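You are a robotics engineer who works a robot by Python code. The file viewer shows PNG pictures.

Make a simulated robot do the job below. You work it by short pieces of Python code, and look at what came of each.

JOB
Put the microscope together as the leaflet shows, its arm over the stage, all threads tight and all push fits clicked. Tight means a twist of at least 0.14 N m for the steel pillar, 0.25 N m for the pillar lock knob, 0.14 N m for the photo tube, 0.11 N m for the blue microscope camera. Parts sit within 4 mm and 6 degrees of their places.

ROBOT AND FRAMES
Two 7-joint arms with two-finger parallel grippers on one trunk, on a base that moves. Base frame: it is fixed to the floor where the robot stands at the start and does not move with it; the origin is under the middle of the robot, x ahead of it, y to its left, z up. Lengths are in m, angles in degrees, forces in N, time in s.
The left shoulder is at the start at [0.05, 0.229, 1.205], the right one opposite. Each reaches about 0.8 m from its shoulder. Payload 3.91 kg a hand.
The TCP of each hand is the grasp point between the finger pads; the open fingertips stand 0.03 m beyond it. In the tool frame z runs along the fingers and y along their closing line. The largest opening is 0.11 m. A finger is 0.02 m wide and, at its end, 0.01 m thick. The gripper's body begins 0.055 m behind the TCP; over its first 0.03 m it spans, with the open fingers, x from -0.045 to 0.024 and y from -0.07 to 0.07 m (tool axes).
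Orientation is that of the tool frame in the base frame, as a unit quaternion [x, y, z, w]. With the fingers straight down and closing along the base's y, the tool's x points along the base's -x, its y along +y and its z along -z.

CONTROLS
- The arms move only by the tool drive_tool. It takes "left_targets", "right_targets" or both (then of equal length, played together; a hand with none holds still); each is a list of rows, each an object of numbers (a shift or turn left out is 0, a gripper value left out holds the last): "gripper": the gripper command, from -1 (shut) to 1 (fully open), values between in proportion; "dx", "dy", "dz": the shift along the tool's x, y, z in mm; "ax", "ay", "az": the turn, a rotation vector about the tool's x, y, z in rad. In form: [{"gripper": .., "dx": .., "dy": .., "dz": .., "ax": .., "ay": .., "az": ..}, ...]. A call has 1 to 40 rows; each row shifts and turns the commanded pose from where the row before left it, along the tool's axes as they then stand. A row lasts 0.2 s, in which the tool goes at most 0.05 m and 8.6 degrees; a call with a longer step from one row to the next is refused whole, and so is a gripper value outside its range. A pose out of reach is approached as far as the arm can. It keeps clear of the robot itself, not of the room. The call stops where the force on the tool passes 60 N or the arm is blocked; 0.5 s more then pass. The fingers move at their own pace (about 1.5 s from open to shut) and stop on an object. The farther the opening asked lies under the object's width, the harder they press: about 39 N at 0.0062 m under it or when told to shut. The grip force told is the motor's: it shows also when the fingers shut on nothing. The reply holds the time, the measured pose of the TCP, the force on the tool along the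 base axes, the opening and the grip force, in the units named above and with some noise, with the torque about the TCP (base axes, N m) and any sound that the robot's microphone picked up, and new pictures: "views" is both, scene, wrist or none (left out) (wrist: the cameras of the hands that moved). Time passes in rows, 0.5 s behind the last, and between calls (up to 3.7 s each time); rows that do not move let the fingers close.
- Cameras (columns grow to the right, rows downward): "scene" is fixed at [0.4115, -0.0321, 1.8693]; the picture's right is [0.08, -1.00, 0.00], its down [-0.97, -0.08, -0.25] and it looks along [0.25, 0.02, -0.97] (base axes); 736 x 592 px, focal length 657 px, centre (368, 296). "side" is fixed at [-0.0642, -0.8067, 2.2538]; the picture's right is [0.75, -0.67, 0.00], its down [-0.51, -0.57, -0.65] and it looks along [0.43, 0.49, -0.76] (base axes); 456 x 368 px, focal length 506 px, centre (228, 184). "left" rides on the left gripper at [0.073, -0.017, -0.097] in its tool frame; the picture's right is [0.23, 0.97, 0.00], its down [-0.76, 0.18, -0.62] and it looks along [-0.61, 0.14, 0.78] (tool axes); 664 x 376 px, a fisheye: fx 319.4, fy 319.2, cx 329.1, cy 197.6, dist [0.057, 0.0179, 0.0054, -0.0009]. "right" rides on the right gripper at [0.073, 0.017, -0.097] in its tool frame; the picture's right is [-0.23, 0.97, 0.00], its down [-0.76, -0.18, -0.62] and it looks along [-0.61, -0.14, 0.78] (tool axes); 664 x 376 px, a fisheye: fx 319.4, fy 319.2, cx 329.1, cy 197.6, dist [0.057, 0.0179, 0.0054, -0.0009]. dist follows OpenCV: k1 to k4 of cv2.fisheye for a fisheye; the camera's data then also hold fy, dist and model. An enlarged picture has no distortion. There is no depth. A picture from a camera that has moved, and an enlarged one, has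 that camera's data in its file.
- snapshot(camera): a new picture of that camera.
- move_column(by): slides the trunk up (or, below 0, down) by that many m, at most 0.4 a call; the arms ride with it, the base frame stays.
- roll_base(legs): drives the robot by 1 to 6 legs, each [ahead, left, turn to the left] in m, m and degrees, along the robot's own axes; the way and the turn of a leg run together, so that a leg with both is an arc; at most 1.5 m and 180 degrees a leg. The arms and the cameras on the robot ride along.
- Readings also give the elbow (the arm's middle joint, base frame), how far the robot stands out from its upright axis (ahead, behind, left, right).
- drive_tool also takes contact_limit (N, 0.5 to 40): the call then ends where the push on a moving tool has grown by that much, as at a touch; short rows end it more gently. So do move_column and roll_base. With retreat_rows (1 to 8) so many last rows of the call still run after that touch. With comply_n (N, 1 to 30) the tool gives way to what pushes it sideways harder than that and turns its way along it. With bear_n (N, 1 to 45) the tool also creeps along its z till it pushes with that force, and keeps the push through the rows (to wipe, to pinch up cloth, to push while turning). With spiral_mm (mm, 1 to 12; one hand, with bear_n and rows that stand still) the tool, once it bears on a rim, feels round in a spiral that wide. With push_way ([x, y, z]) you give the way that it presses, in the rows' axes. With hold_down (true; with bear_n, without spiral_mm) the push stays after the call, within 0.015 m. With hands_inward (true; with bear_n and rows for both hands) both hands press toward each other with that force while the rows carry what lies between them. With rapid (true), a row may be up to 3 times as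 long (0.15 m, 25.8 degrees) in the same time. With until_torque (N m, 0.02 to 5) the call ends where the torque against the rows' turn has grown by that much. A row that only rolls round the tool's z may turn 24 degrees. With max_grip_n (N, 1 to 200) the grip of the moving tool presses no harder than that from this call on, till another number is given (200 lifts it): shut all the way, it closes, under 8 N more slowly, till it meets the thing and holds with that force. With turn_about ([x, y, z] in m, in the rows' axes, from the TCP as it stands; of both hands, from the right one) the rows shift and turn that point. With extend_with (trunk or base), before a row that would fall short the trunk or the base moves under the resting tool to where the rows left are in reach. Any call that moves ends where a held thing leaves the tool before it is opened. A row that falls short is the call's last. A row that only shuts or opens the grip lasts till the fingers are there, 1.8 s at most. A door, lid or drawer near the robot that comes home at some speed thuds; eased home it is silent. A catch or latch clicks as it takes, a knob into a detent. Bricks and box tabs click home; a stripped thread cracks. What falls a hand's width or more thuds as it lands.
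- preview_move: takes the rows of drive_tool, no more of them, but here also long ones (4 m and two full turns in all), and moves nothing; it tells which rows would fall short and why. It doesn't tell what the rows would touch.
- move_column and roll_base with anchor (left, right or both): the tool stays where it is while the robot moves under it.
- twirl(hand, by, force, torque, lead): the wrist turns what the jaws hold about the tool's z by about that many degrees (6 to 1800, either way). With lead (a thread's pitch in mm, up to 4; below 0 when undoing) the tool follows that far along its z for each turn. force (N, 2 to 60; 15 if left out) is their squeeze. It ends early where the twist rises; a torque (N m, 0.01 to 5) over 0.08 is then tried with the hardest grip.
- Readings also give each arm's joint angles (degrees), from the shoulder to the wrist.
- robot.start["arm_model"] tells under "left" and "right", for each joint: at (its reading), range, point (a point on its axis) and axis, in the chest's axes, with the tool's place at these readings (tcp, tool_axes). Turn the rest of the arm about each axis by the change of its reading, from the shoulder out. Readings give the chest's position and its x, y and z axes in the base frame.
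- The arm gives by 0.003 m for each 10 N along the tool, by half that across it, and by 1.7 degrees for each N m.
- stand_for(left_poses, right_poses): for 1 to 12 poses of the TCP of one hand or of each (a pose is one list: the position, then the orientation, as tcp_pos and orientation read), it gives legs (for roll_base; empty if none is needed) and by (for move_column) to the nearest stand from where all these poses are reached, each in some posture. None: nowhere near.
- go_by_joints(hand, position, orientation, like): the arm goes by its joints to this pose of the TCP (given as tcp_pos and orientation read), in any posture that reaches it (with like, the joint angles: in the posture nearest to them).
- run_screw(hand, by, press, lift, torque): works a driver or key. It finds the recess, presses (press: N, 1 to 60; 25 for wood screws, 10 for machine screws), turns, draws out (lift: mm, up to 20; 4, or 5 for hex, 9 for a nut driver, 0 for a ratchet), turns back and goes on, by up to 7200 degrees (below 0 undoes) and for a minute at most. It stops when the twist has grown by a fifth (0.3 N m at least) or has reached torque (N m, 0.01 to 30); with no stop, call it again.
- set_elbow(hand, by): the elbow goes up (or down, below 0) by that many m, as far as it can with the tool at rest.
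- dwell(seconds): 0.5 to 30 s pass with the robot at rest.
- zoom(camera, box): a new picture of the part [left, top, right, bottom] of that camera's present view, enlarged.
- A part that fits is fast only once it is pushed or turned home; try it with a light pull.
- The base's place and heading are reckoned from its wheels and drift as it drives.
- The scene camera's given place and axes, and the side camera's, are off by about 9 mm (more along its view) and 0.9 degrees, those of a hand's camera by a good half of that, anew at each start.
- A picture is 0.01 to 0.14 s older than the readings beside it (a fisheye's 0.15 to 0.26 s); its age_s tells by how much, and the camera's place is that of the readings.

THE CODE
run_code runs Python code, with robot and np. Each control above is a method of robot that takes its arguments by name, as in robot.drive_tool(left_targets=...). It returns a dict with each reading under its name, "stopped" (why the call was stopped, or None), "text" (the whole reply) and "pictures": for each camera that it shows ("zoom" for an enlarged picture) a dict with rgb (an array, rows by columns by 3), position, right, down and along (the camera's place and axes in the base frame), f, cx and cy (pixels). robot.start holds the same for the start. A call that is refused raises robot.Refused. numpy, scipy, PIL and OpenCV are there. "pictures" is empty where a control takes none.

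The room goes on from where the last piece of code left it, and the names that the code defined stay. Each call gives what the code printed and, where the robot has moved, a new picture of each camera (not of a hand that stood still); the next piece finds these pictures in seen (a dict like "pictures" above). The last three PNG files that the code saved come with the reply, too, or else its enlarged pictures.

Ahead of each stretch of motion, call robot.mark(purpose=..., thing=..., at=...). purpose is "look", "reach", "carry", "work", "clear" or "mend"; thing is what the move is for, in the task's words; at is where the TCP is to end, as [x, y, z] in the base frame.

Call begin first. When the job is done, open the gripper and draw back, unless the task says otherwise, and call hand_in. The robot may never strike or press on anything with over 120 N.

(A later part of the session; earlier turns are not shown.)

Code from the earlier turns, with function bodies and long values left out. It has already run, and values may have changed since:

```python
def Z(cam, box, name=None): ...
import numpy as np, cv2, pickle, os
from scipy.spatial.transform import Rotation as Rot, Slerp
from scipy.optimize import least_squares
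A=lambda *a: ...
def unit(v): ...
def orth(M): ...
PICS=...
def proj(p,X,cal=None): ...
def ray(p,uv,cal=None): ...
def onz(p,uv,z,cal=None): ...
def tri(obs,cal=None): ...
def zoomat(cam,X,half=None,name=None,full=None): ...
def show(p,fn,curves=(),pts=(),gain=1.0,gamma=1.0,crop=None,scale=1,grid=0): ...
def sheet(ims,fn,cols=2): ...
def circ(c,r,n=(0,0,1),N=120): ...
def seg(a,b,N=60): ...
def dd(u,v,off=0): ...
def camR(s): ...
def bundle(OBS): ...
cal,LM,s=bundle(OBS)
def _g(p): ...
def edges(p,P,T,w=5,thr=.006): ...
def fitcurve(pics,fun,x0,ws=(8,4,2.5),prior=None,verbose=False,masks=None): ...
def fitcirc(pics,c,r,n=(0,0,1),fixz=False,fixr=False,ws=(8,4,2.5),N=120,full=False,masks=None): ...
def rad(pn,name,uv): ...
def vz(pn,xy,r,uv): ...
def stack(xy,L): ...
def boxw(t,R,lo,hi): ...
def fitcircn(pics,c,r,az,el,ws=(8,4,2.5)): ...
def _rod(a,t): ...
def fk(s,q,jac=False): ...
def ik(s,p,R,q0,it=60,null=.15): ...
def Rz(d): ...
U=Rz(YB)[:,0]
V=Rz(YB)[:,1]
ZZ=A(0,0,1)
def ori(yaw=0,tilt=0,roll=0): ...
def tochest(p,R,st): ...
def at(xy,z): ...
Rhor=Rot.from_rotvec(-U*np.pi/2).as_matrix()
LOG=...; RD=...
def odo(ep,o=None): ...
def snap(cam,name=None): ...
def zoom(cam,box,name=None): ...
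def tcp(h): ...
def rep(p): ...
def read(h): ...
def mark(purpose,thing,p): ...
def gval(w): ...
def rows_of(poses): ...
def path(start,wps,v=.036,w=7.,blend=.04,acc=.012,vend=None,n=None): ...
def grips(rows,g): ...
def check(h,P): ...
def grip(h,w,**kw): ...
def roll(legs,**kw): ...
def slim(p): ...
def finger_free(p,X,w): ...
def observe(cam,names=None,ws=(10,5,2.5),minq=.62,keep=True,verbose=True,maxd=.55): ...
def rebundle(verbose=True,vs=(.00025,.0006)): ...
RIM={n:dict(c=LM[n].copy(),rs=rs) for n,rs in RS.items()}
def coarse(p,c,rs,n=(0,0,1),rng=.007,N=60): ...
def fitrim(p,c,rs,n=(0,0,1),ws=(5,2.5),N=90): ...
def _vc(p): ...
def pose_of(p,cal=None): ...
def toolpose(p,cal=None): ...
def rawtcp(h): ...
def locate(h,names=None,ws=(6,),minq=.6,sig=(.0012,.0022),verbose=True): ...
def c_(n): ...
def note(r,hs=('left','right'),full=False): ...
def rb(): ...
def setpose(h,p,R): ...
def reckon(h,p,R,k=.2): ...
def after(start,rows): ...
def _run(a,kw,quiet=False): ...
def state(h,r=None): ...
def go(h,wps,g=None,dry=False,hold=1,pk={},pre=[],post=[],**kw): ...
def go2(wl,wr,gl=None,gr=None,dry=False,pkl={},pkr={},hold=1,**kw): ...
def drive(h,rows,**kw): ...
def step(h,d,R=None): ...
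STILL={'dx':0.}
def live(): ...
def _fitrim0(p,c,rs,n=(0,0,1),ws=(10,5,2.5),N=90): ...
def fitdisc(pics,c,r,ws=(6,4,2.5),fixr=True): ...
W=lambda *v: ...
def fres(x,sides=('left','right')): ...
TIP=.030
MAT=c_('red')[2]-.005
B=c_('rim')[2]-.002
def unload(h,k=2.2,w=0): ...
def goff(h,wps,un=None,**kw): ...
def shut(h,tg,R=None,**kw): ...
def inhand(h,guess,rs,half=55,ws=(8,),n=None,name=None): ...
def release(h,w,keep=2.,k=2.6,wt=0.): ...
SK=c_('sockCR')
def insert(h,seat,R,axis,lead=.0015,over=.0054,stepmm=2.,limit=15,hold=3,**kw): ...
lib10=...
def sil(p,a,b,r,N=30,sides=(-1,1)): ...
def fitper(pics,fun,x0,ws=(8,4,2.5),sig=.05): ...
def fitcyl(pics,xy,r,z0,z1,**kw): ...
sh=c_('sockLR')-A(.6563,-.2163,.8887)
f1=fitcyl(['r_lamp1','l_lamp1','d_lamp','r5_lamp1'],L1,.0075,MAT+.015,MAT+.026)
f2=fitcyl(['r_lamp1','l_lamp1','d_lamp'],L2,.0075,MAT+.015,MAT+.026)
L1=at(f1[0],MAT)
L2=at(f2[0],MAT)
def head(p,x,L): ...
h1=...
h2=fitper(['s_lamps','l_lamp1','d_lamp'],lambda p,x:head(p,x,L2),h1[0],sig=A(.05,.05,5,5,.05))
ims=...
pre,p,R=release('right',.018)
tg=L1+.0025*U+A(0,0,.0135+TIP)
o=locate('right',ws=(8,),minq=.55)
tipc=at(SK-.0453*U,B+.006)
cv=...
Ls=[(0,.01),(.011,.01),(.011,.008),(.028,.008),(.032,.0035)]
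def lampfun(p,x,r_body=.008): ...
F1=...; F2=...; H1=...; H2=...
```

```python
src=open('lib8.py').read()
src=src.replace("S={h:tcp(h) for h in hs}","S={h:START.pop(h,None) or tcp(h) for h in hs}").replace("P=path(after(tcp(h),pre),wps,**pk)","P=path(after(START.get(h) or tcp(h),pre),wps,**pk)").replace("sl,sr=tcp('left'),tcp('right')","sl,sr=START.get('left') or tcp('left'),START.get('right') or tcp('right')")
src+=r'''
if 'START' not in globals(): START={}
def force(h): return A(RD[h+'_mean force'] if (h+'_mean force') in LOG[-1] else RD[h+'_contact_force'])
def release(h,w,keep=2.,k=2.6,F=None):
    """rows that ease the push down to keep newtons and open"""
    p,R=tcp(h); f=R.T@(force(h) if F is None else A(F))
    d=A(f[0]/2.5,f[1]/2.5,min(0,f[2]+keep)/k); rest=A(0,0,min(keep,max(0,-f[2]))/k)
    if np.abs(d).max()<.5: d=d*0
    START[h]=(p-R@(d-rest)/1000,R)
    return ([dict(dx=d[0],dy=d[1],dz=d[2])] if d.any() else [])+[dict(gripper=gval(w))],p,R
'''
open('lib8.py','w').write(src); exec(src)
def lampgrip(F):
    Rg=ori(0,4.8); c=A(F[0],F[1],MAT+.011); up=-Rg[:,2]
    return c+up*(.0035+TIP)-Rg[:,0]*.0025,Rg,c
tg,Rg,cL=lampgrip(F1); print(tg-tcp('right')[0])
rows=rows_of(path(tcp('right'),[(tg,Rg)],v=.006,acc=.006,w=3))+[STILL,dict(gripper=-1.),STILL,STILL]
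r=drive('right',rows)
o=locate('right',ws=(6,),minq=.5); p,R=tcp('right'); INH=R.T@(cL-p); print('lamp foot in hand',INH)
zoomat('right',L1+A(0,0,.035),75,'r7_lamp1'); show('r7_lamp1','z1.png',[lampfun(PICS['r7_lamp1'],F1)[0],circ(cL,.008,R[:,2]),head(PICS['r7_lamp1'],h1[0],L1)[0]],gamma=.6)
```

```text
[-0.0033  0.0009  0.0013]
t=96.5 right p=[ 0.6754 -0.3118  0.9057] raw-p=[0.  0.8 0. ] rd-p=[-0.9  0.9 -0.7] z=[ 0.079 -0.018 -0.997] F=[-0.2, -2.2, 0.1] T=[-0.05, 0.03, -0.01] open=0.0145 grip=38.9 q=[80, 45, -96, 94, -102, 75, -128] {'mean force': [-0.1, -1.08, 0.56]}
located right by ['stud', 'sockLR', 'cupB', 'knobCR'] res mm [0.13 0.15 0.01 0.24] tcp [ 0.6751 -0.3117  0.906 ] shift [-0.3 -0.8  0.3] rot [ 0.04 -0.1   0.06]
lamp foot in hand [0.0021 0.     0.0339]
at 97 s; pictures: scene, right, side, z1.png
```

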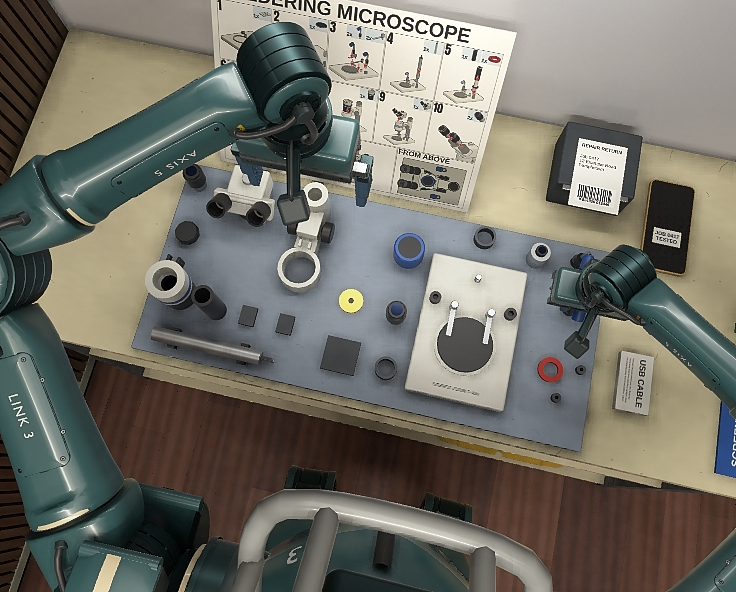

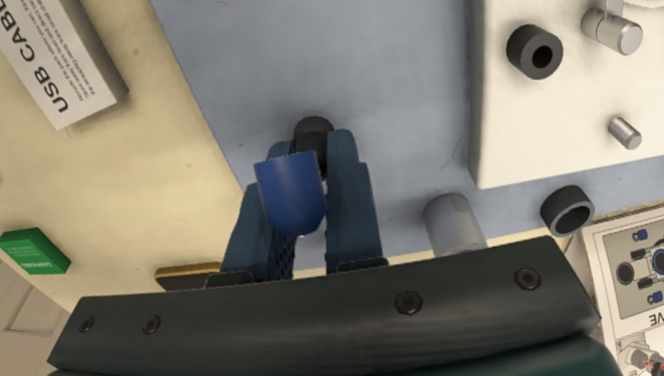

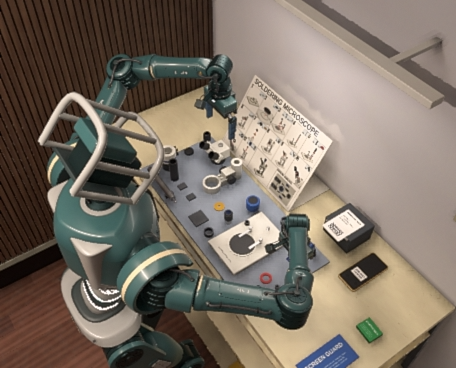

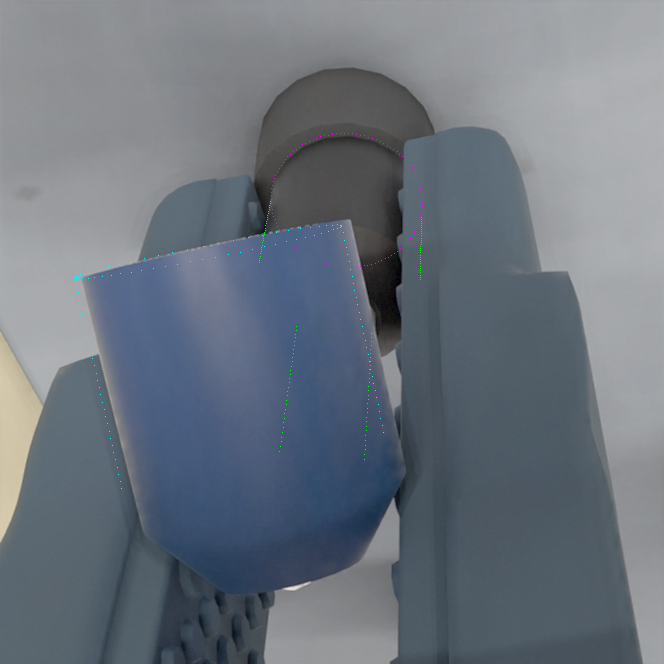

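```python
INH=A(.0019,0,.0336); SK=c_('sockLL'); R1=ori(0); seat=SK-R1@INH
mark('carry','lamp',seat)
r=go('right',[(p-R[:,2]*.02,R),(p+A(0,0,.065),R1),(seat+A(0,0,.048),R1),(seat+A(0,0,.015),R1)],hold=4,pk=dict(v=.03,acc=.008,vend=.004,blend=[.01,.025,.02]))
o=locate('right',ws=(8,),minq=.55); print('from seat',(tcp('right')[0]-seat)*1000)
p,R=tcp('right'); X=p+R@INH
zoomat('right',X+A(0,0,.01),60,'r8'); zoomat('side',X,19,'d8'); zoomat('scene',X,40,'s8')
cv=[circ(X,.008,R[:,2]),circ(X+R[:,2]*.011,.004,R[:,2]),circ(SK,.00415),circ(SK,.009)]
sheet([show('r8',None,cv,gamma=.6),show('d8',None,cv,gamma=.6,scale=1.6),show('s8',None,cv,gamma=.6)],'z1.png')
```

```text
t=100.6 right p=[ 0.6728 -0.1016  0.9403] raw-p=[-0.6  0.9 -0.2] rd-p=[-0.   1.7  0. ] z=[ 0.001  0.001 -1.   ] F=[0.2, 0.2, 0.1] T=[0.01, 0.0, -0.03] open=0.0145 grip=39.4 q=[83, 15, -94, 85, -96, 83, -108] {'mean force': [-0.22, -0.02, -0.16]}
located right by ['sockLR', 'washer', 'epA', 'red', 'cam', 'knobCL', 'knobCR'] res mm [0.15 0.05 0.21 0.05 0.08 0.21 0.29] tcp [ 0.6731 -0.1009  0.9404] shift [ 1.  -0.1  0.4] rot [-0.   -0.02 -0.05]
from seat [ 0.1997  0.9782 15.114 ]
at 101 s; pictures: scene, right, side, z1.png
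```

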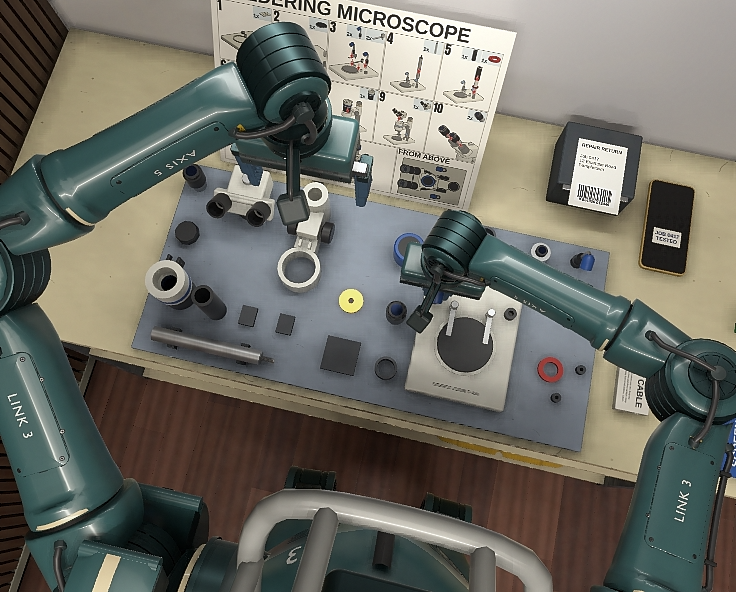

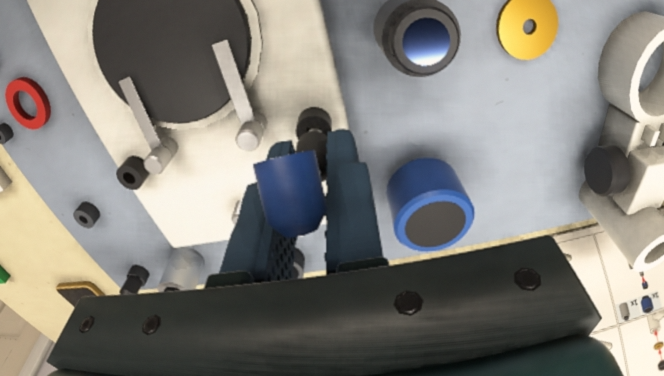

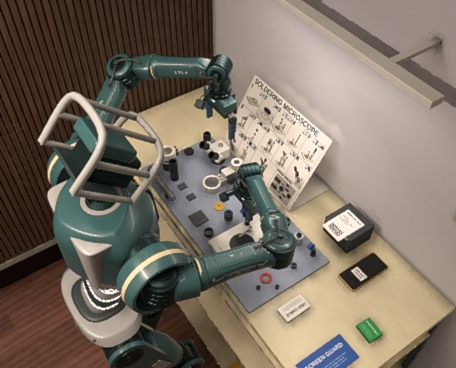

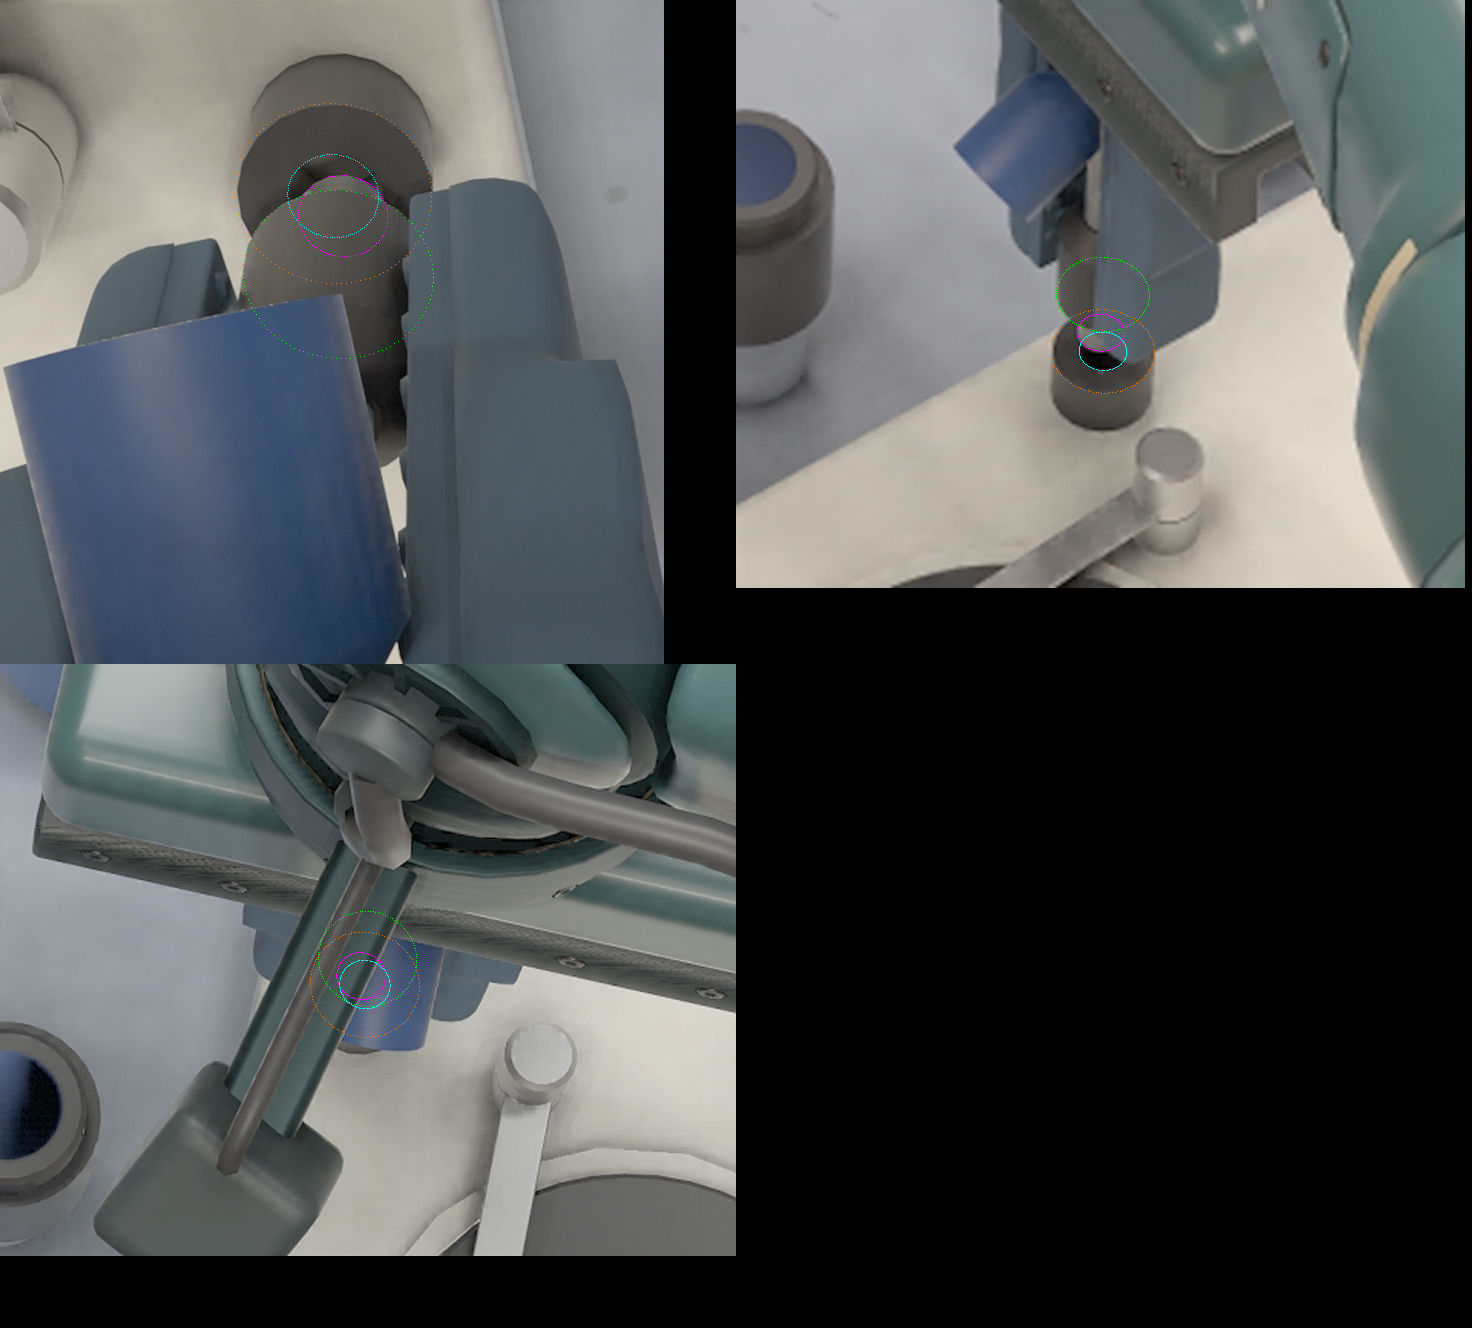

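```python
mark('work','lamp',seat)
r=insert('right',seat,R1,-ZZ,lead=.002,over=.0062,limit=18)
o=locate('right',ws=(6,),minq=.55); print('from seat',(tcp('right')[0]-seat)*1000)
show(snap('right'),'z1.png')
```

```text
STOP: None {'heard': 'snap'}
t=103.8 right p=[ 0.6737 -0.1021  0.9266] raw-p=[ 0. -0.  0.] rd-p=[-1.7  2.2 -0.9] z=[-0.003  0.006 -1.   ] F=[-0.5, -3.0, 13.0] T=[0.03, 0.2, -0.04] open=0.0145 grip=39.2 q=[82, 15, -95, 84, -97, 82, -109] {'mean force': [-0.45, -2.53, 12.37]}
located right by ['sockLR', 'washer', 'epA', 'red', 'cam', 'knobCL', 'knobCR'] res mm [0.21 0.01 0.16 0.08 0.19 0.22 0.28] tcp [ 0.6734 -0.1019  0.9256] shift [-0.3  0.2 -1. ] rot [-0.05  0.03 -0.01]
from seat [ 0.4201 -0.085   0.3063]
at 104 s; pictures: scene, right, side, z1.png
```

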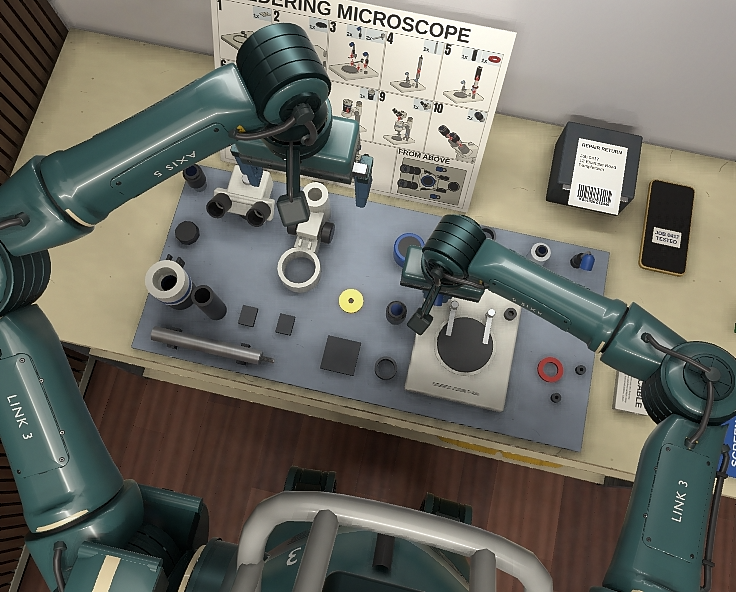

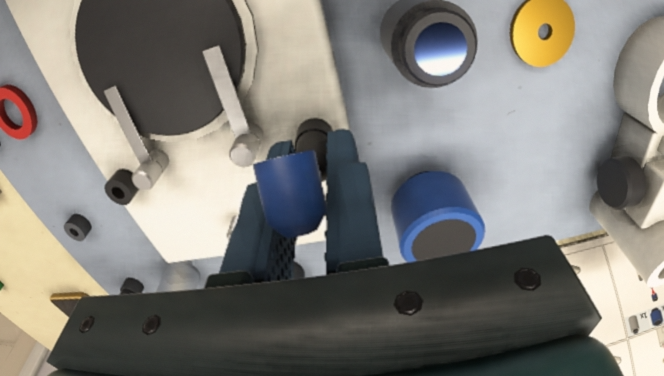

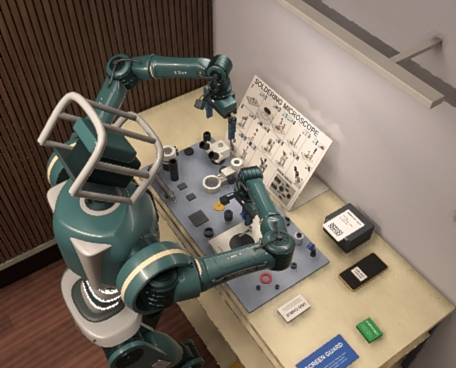

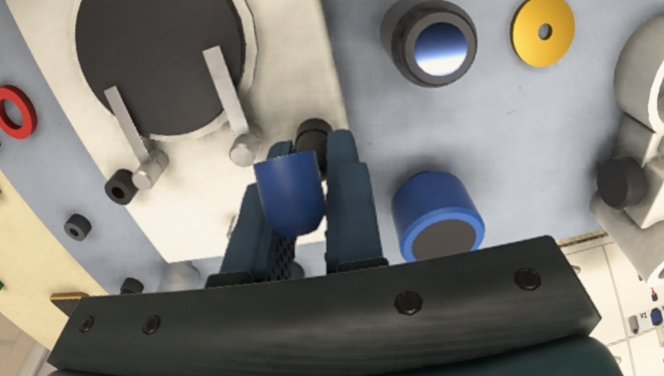

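```python
RIM['sockLL']['gone']=True
pre,p,R=release('right',.0225)
mark('clear','lamp',p+A(0,0,.07))
r=go('right',[(p+A(0,0,.068)+.003*U,R)],pre=pre,hold=0,pk=dict(v=.025,acc=.008,vend=.05))
tg,Rg,cL=lampgrip(F2)
mark('reach','lamp',tg)
r=go('right',[(p+A(0,0,.09)+.02*U-.02*V,R),(tg-Rg[:,2]*.1,Rg),(tg,Rg)],g=[(.2,.03)],hold=4,pk=dict(v=.032,acc=.012,vend=.004,blend=.025))
o=locate('right',ws=(8,),minq=.5); print(tcp('right')[0]-tg)
zoomat('right',cL+A(0,0,.02),75,'r9'); show('r9','z1.png',[lampfun(PICS['r9'],F2)[0],circ(cL,.008,Rg[:,2]),head(PICS['r9'],h2[0],L2)[0]]+stack(H2,[(0,.01)]),gamma=.6)
```

```text
t=105.9 right p=[ 0.676  -0.1025  0.9933] raw-p=[-1.4 -0.8 -1.5] rd-p=[-1.9  0.8 -1.5] z=[-0.003  0.005 -1.   ] F=[0.4, 0.3, 0.2] T=[0.0, -0.03, -0.03] open=0.0223 grip=0.1 q=[88, 16, -91, 86, -92, 88, -109] 
t=110.0 right p=[ 0.7543 -0.3235  0.9056] raw-p=[-0.7 -0.8 -0.3] rd-p=[-0.2  1.4  0.2] z=[ 0.086 -0.013 -0.996] F=[0.3, 0.4, 0.0] T=[-0.02, -0.01, 0.03] open=0.0304 grip=0.1 q=[81, 34, -95, 70, -97, 74, -142] {'mean force': [-0.09, -0.12, -0.03]}
located right by ['cupB', 'ptube', 'ptubeS'] res mm [0.06 0.12 0.1 ] tcp [ 0.7545 -0.3235  0.9053] shift [0.9 0.8 0. ] rot [-0.08  0.03  0.05]
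[ 0.0001 -0.0002 -0.0004]
at 110 s; pictures: scene, right, side, z1.png
```

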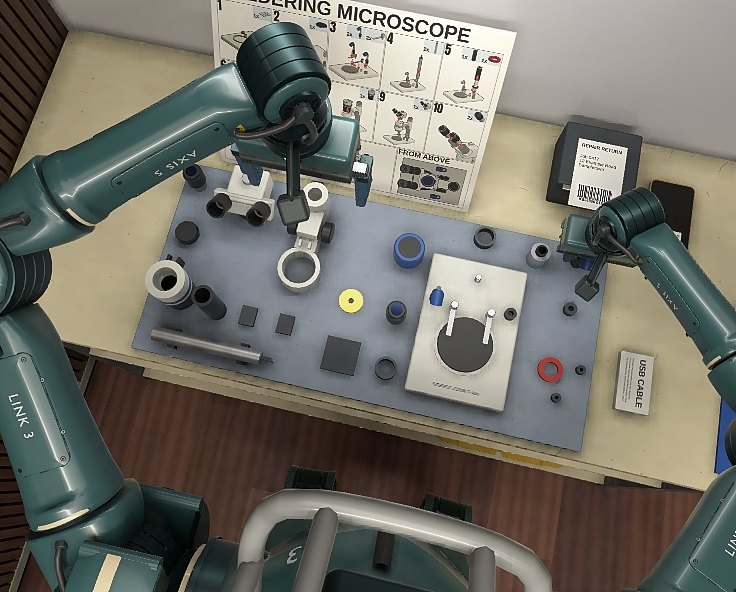

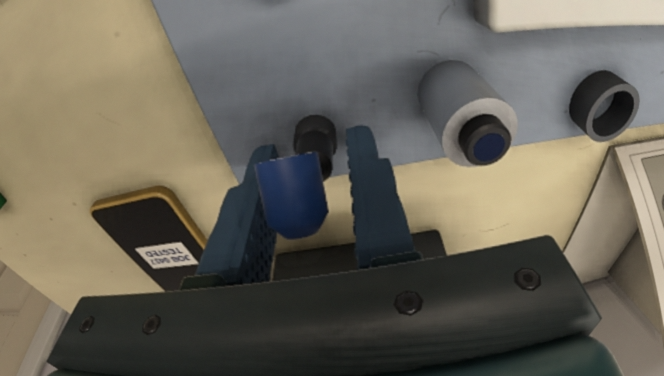

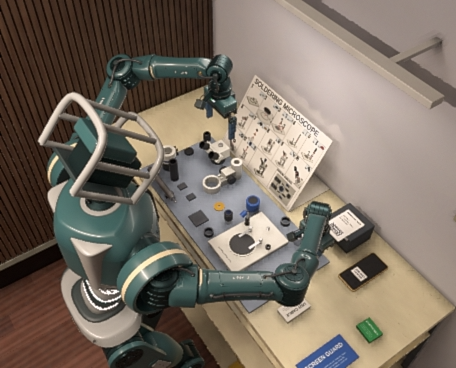

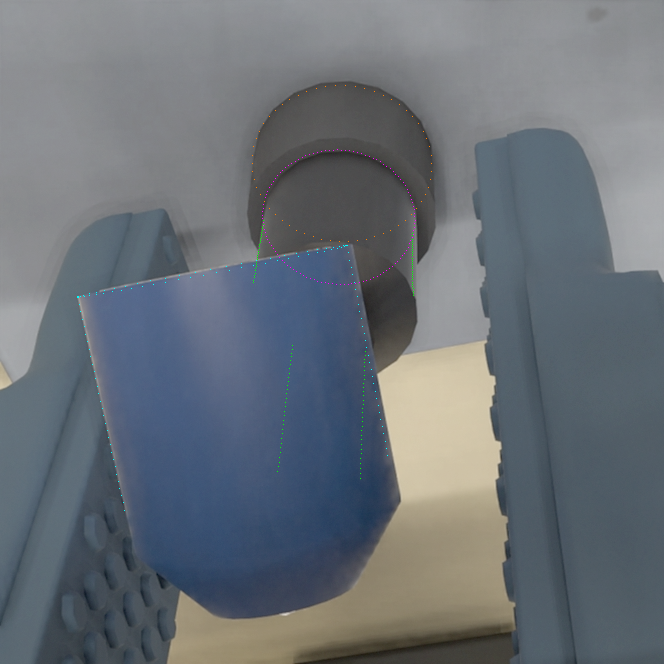

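```python
p,R=tcp('right'); INH=R.T@(cL-p); INH[1]=0; print(INH)
r=drive('right',[dict(gripper=-1.),STILL]); 
SK=c_('sockLR'); seat=SK-R1@INH
mark('carry','lamp',seat)
p,R=tcp('right')
r=go('right',[(p-R[:,2]*.02,R),(p+A(0,0,.068),R1),(seat+A(0,0,.048),R1),(seat+A(0,0,.015),R1)],hold=4,pk=dict(v=.03,acc=.008,vend=.004,blend=[.01,.025,.02]))
o=locate('right',ws=(8,),minq=.55); print('from seat',(tcp('right')[0]-seat)*1000)
p,R=tcp('right'); X=p+R@INH
zoomat('right',X+A(0,0,.01),60,'r8'); zoomat('side',X,19,'d8')
cv=[circ(X,.008,R[:,2]),circ(X+R[:,2]*.011,.004,R[:,2]),circ(SK,.00415),circ(SK,.009)]
sheet([show('r8',None,cv,gamma=.6),show('d8',None,cv,gamma=.6,scale=1.6)],'z1.png')
```

```text
[0.0027 0.     0.0331]
t=111.0 right p=[ 0.7544 -0.3237  0.9053] raw-p=[-0.6 -0.5  0.1] rd-p=[-0.1  1.7  0.7] z=[ 0.087 -0.013 -0.996] F=[0.8, 0.7, 0.8] T=[0.04, 0.01, -0.01] open=0.0143 grip=38.8 q=[81, 34, -95, 70, -97, 74, -142] {'mean force': [0.18, 0.43, 0.02]}
t=114.7 right p=[ 0.6577 -0.2167  0.9399] raw-p=[0.4 0.3 0.2] rd-p=[-0.1  0.5 -0.1] z=[-0.003 -0.003 -1.   ] F=[-0.2, -0.2, -0.1] T=[-0.01, 0.01, 0.01] open=0.0143 grip=39.2 q=[83, 34, -94, 96, -96, 83, -116] {'mean force': [-0.29, 0.05, -0.33]}
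located right by ['stud', 'cupB', 'red', 'cam', 'knobCL', 'knobCR'] res mm [0.08 0.04 0.03 0.07 0.11 0.13] tcp [ 0.6584 -0.2172  0.9393] shift [ 0.3 -0.8 -0.8] rot [ 0.03 -0.1   0.01]
from seat [ 0.7463 -0.356  14.4234]
at 115 s; pictures: scene, right, side, z1.png
```

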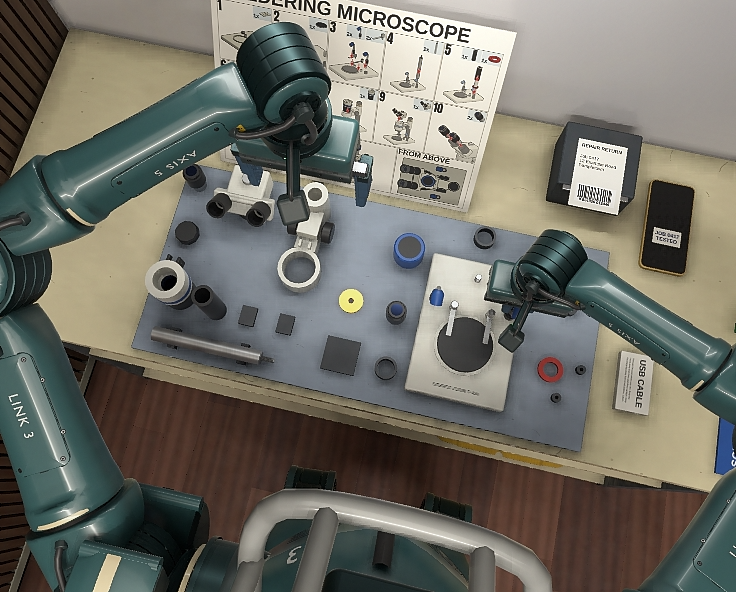

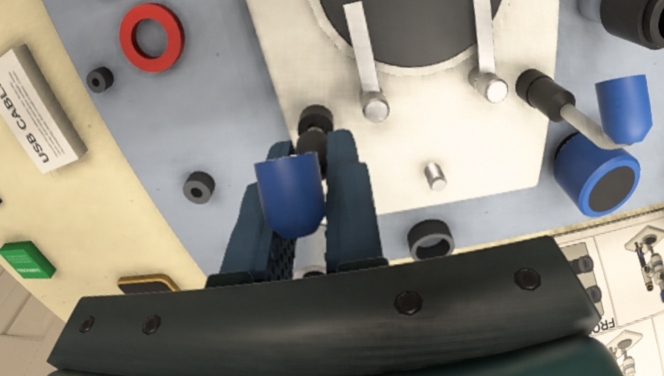

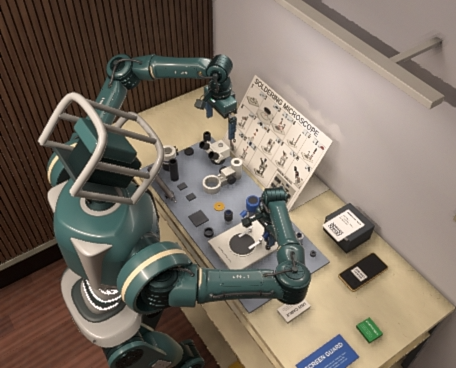

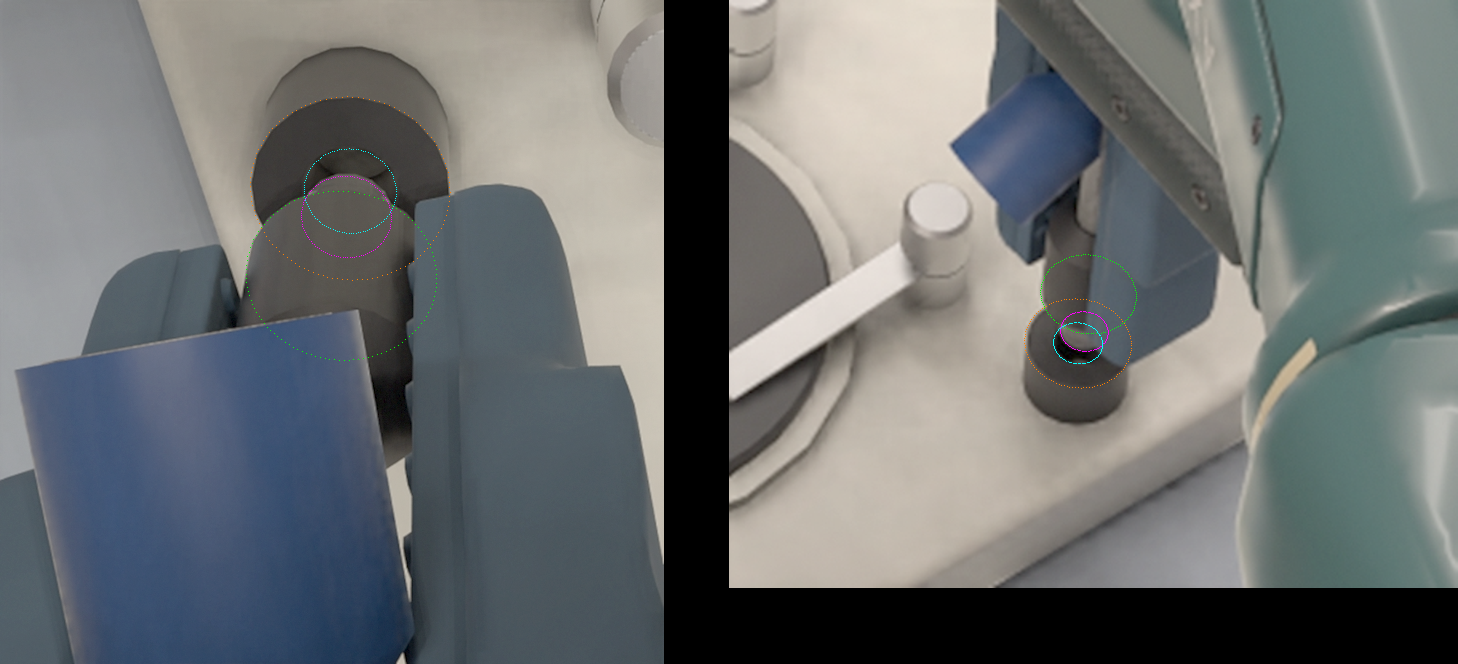

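```python
mark('work','lamp',seat)
r=insert('right',seat,R1,-ZZ,lead=.002,over=.0062,limit=18)
o=locate('right',ws=(6,),minq=.55); print('from seat',(tcp('right')[0]-seat)*1000)
sh=c_('sleeve')-A(.6296,.2367,.9465); print(sh)
a0=A(.5574,.1539,.8753)+sh; b0=A(.5812,.3225,.875)+sh
zoom('scene',[140,305,290,385],'s_pil')
def pilfun(p,x):
    a=A(x[0],a0[1],x[1]); b=A(x[2],b0[1],x[3]); return sil(p,a+(b-a)*.03,a+(b-a)*.97,x[4],N=60)
f=fitper(['s_pil','l_pillar','r_body','r2_edge'][:3],pilfun,[a0[0],a0[2],b0[0],b0[2],.011]); print(f)
x=f[0]; PA=A(x[0],a0[1],x[1]); PB=A(x[2],b0[1],x[3]); ax=unit(PB-PA); print(ax,np.degrees(np.arctan2(-ax[0],ax[1])))
show('s_pil','z1.png',[pilfun(PICS['s_pil'],x)[0],circ(PA,.011,ax),circ(PA+.17*ax,.011,ax),circ(PA-.02*ax,.004,ax)],scale=1.7)
```

```text
STOP: None {'heard': 'snap'}
t=117.9 right p=[ 0.6585 -0.2164  0.9251] raw-p=[0. 0. 0.] rd-p=[-1.9 -0.   0.7] z=[ 0.003 -0.002 -1.   ] F=[-0.2, -2.0, 12.4] T=[-0.08, 0.12, 0.02] open=0.0143 grip=39.1 q=[82, 34, -95, 96, -98, 81, -117] {'mean force': [0.17, -1.76, 12.23]}
located right by ['stud', 'red', 'cam', 'knobCL', 'knobCR'] res mm [0.07 0.01 0.07 0.12 0.11] tcp [ 0.6576 -0.2169  0.9252] shift [-0.9 -0.5  0.1] rot [ 0.07 -0.11 -0.08]
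from seat [-0.03   -0.0458  0.3984]
[-0.0018 -0.0008  0.0035]
(array([0.5567, 0.877 , 0.5803, 0.8769, 0.011 ]), 0.17, 357)
[ 0.139   0.9903 -0.0008] -7.991143832681788
at 118 s; pictures: scene, right, side, z1.png
```

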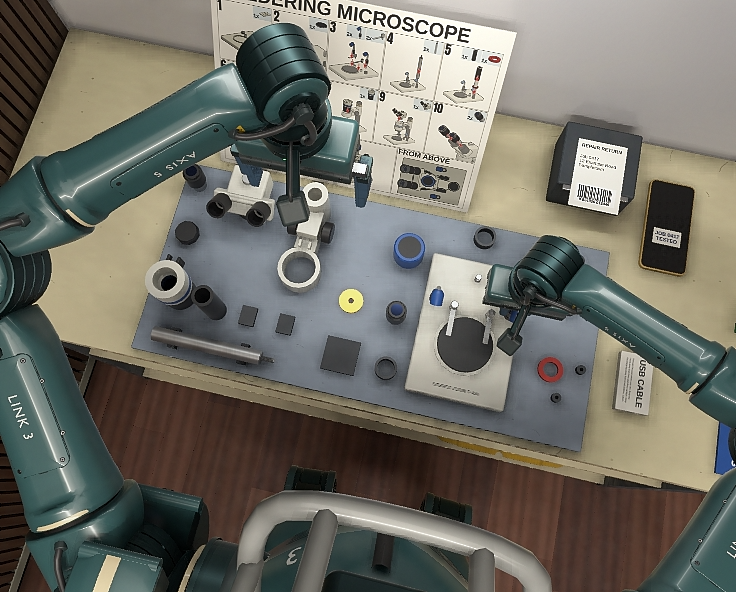

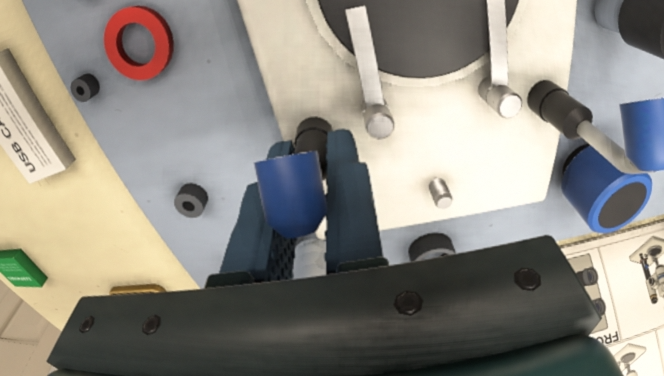

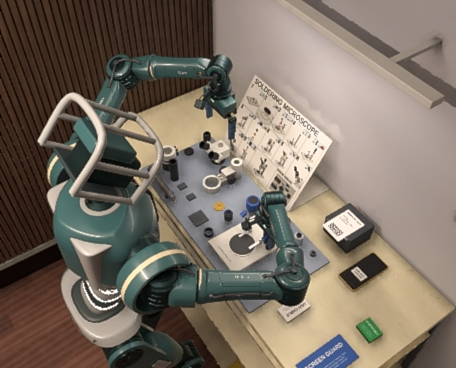

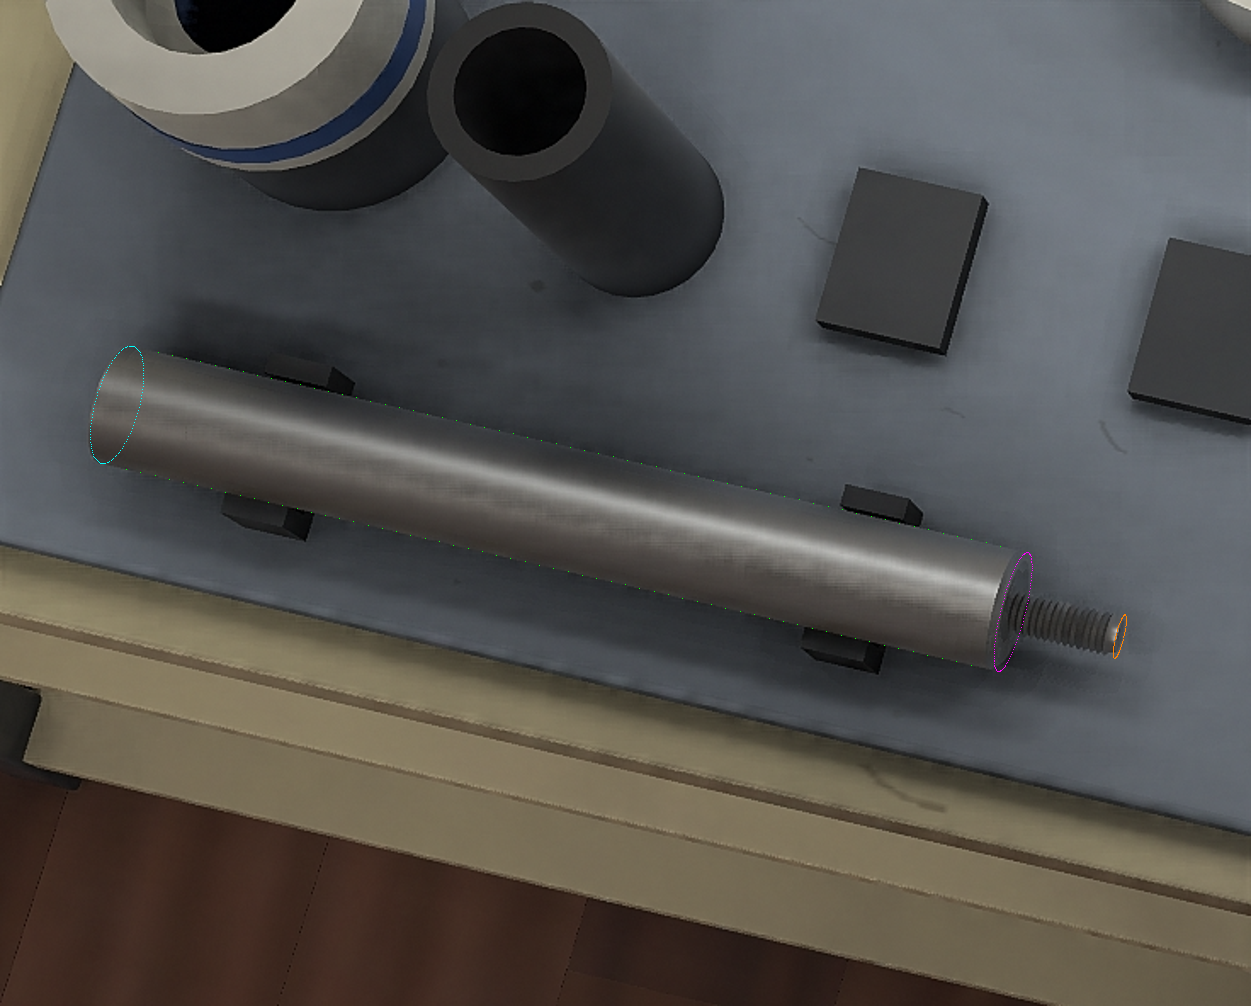

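```python
zoomat('right',c_('stud')-A(0,0,.007),28,'r_stud'); S_=c_('stud')
show('r_stud','z1.png',[circ(S_-A(0,0,k*.003),.0045) for k in range(6)],gamma=.8)
RIM['sockLR']['gone']=True
pre,p,R=release('right',.0225)
mark('clear','lamp',p+A(0,0,.07))
r=go('right',[(p+A(0,0,.068)+.003*U,R)],pre=pre,hold=0,pk=dict(v=.025,acc=.008,vend=.05))
Rp=Rot.from_rotvec(-V*np.radians(12)).as_matrix()@ori(90)
PC=PA+.084*ax; tgL=PC-Rp[:,2]*(TIP-.0075)
HO=A(.60,-.13,1.04); RH=Rz(8)@Rhor@Rp
wl=[(tgL-Rp[:,2]*.12,Rp),(tgL-Rp[:,2]*.035,Rp)]; wr=[(A(.645,-.215,1.08),R1),(A(.61,-.17,1.19),R1)]
go2(wl,wr,dry=True)
print(RH.round(2))
P=path((tgL,Rp),[(tgL-Rp[:,2]*.12,Rp),(HO-RH[:,2]*(TIP-.0075)+.05*V,RH),(HO-RH[:,2]*(TIP-.0075),RH)])
Pall=path(tcp('left'),wl+[(tgL,Rp)])+P; print(len(P),check('left',Pall))
print(robot.preview_move(left_targets=rows_of(Pall[::2]+[Pall[-1]]))['text'])
```

```text
t=120.0 right p=[ 0.6608 -0.2175  0.993 ] raw-p=[ 0.9 -0.8 -1.1] rd-p=[-0.6 -0.1 -1.8] z=[ 0.004 -0.001 -1.   ] F=[0.1, -0.4, -0.2] T=[-0.02, 0.03, 0.02] open=0.0227 grip=0.1 q=[88, 35, -91, 97, -92, 88, -117] 
19 rows; every row is in reach 
 model: margin 0 err 1.5 elbow z>=1.18 q=[  55.   85.  -75.  139. -118.   72.  -33.] 
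 model: margin 24 err 0.0 elbow z>=1.22 q=[ 125.   29. -102.   99.  -59.   91. -112.]
[[-0.   -0.98  0.21]
 [-0.   -0.21 -0.98]
 [ 1.   -0.   -0.  ]]
22 model: margin 0 err 2.8 elbow z>=0.99 q=[  30.   37.  -55.  121. -103.   15.  -29.]
every row is in reach
at 120 s; pictures: scene, right, side, z1.png
```

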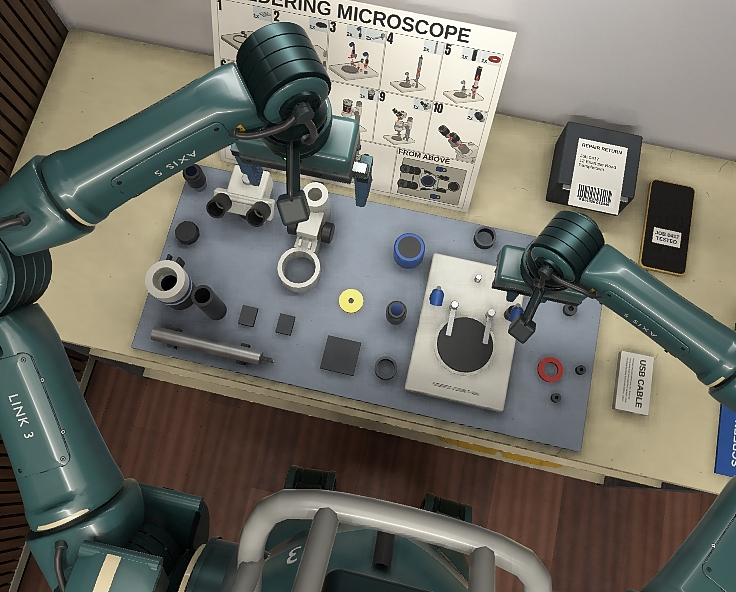

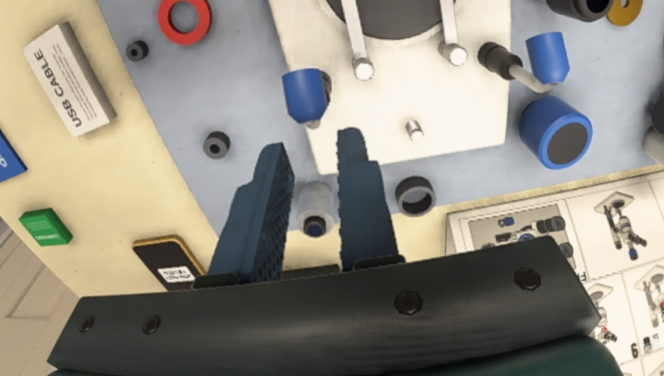

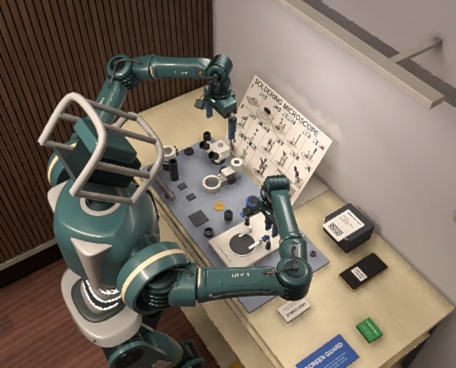

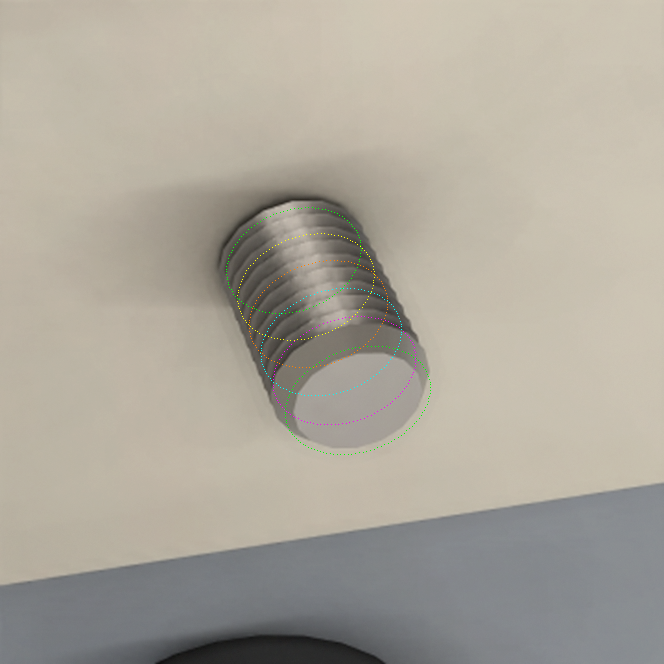

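```python
RH=Rz(-12)@Rhor@Rp; print(RH.round(2))
wl=[(tgL-Rp[:,2]*.075,Rp),(tgL-Rp[:,2]*.03,Rp)]; wr=[(A(.645,-.215,1.08),R1),(A(.61,-.175,1.195),R1)]
go2(wl,wr,dry=True,pkl=dict(blend=.03,vend=.005))
P=path((tgL,Rp),[(tgL-Rp[:,2]*.07,Rp),(HO-RH[:,2]*(TIP-.0075)+.05*V,RH),(HO-RH[:,2]*(TIP-.0075),RH)])
Pall=path(tcp('left'),wl+[(tgL,Rp)])+P; print(len(P),check('left',Pall))
mark('reach','steel pillar',tgL)
r=go2(wl,wr,gl=[(.1,.036)],gr=[(.3,.044)],pkl=dict(blend=.03,vend=.005),hold=4)
o=locate('left',ws=(8,),minq=.5); print(tcp('left')[0]-wl[-1][0],r['left_elbow'],r['chest position'])
```

```text
[[-0.   -0.99 -0.14]
 [-0.    0.14 -0.99]
 [ 1.   -0.   -0.  ]]
20 rows; every row is in reach 
 model: margin 2 err 0.0 elbow z>=1.18 q=[  53.   85.  -74.  139. -119.   72.  -33.] 
 model: margin 23 err 0.0 elbow z>=1.22 q=[ 126.   29. -102.   98.  -59.   92. -113.]
21 model: margin 2 err 0.0 elbow z>=1.00 q=[ 38.  35. -55. 107. -52.  37. -74.]
t=124.9 left p=[0.5573 0.2379 0.928 ] raw-p=[-1.1  0.3 -1. ] rd-p=[-0.4 -0.7 -1.8] z=[ 0.204 -0.024 -0.979] F=[0.6, -0.4, 0.7] T=[0.01, -0.01, 0.0] open=0.0359 grip=0.1 q=[98, 83, -121, 138, -118, 68, -30] {'mean force': [0.07, -0.32, -0.12]}
t=124.9 right p=[ 0.6103 -0.1753  1.1948] raw-p=[ 1.  -1.2 -0.9] rd-p=[ 0.8  0.2 -0.6] z=[-0.003 -0.001 -1.   ] F=[-0.5, 0.0, -0.5] T=[0.01, 0.02, 0.0] open=0.0445 grip=0.0 q=[114, 30, -87, 98, -67, 101, -108] {'mean force': [0.23, 0.12, -0.07]}
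located left by ['sleeve'] res mm [0.02] tcp [0.5582 0.237  0.9273] shift [ 2.  -1.2  0.3] rot [-0.01 -0.02 -0.03]
[ 0.0006 -0.0009 -0.001 ] [0.3831, 0.4895, 1.1986] [0.2108, -0.0271, 1.2034]
at 125 s; pictures: scene, right, left, side, 1221_zoom.png, 1223_zoom.png
```

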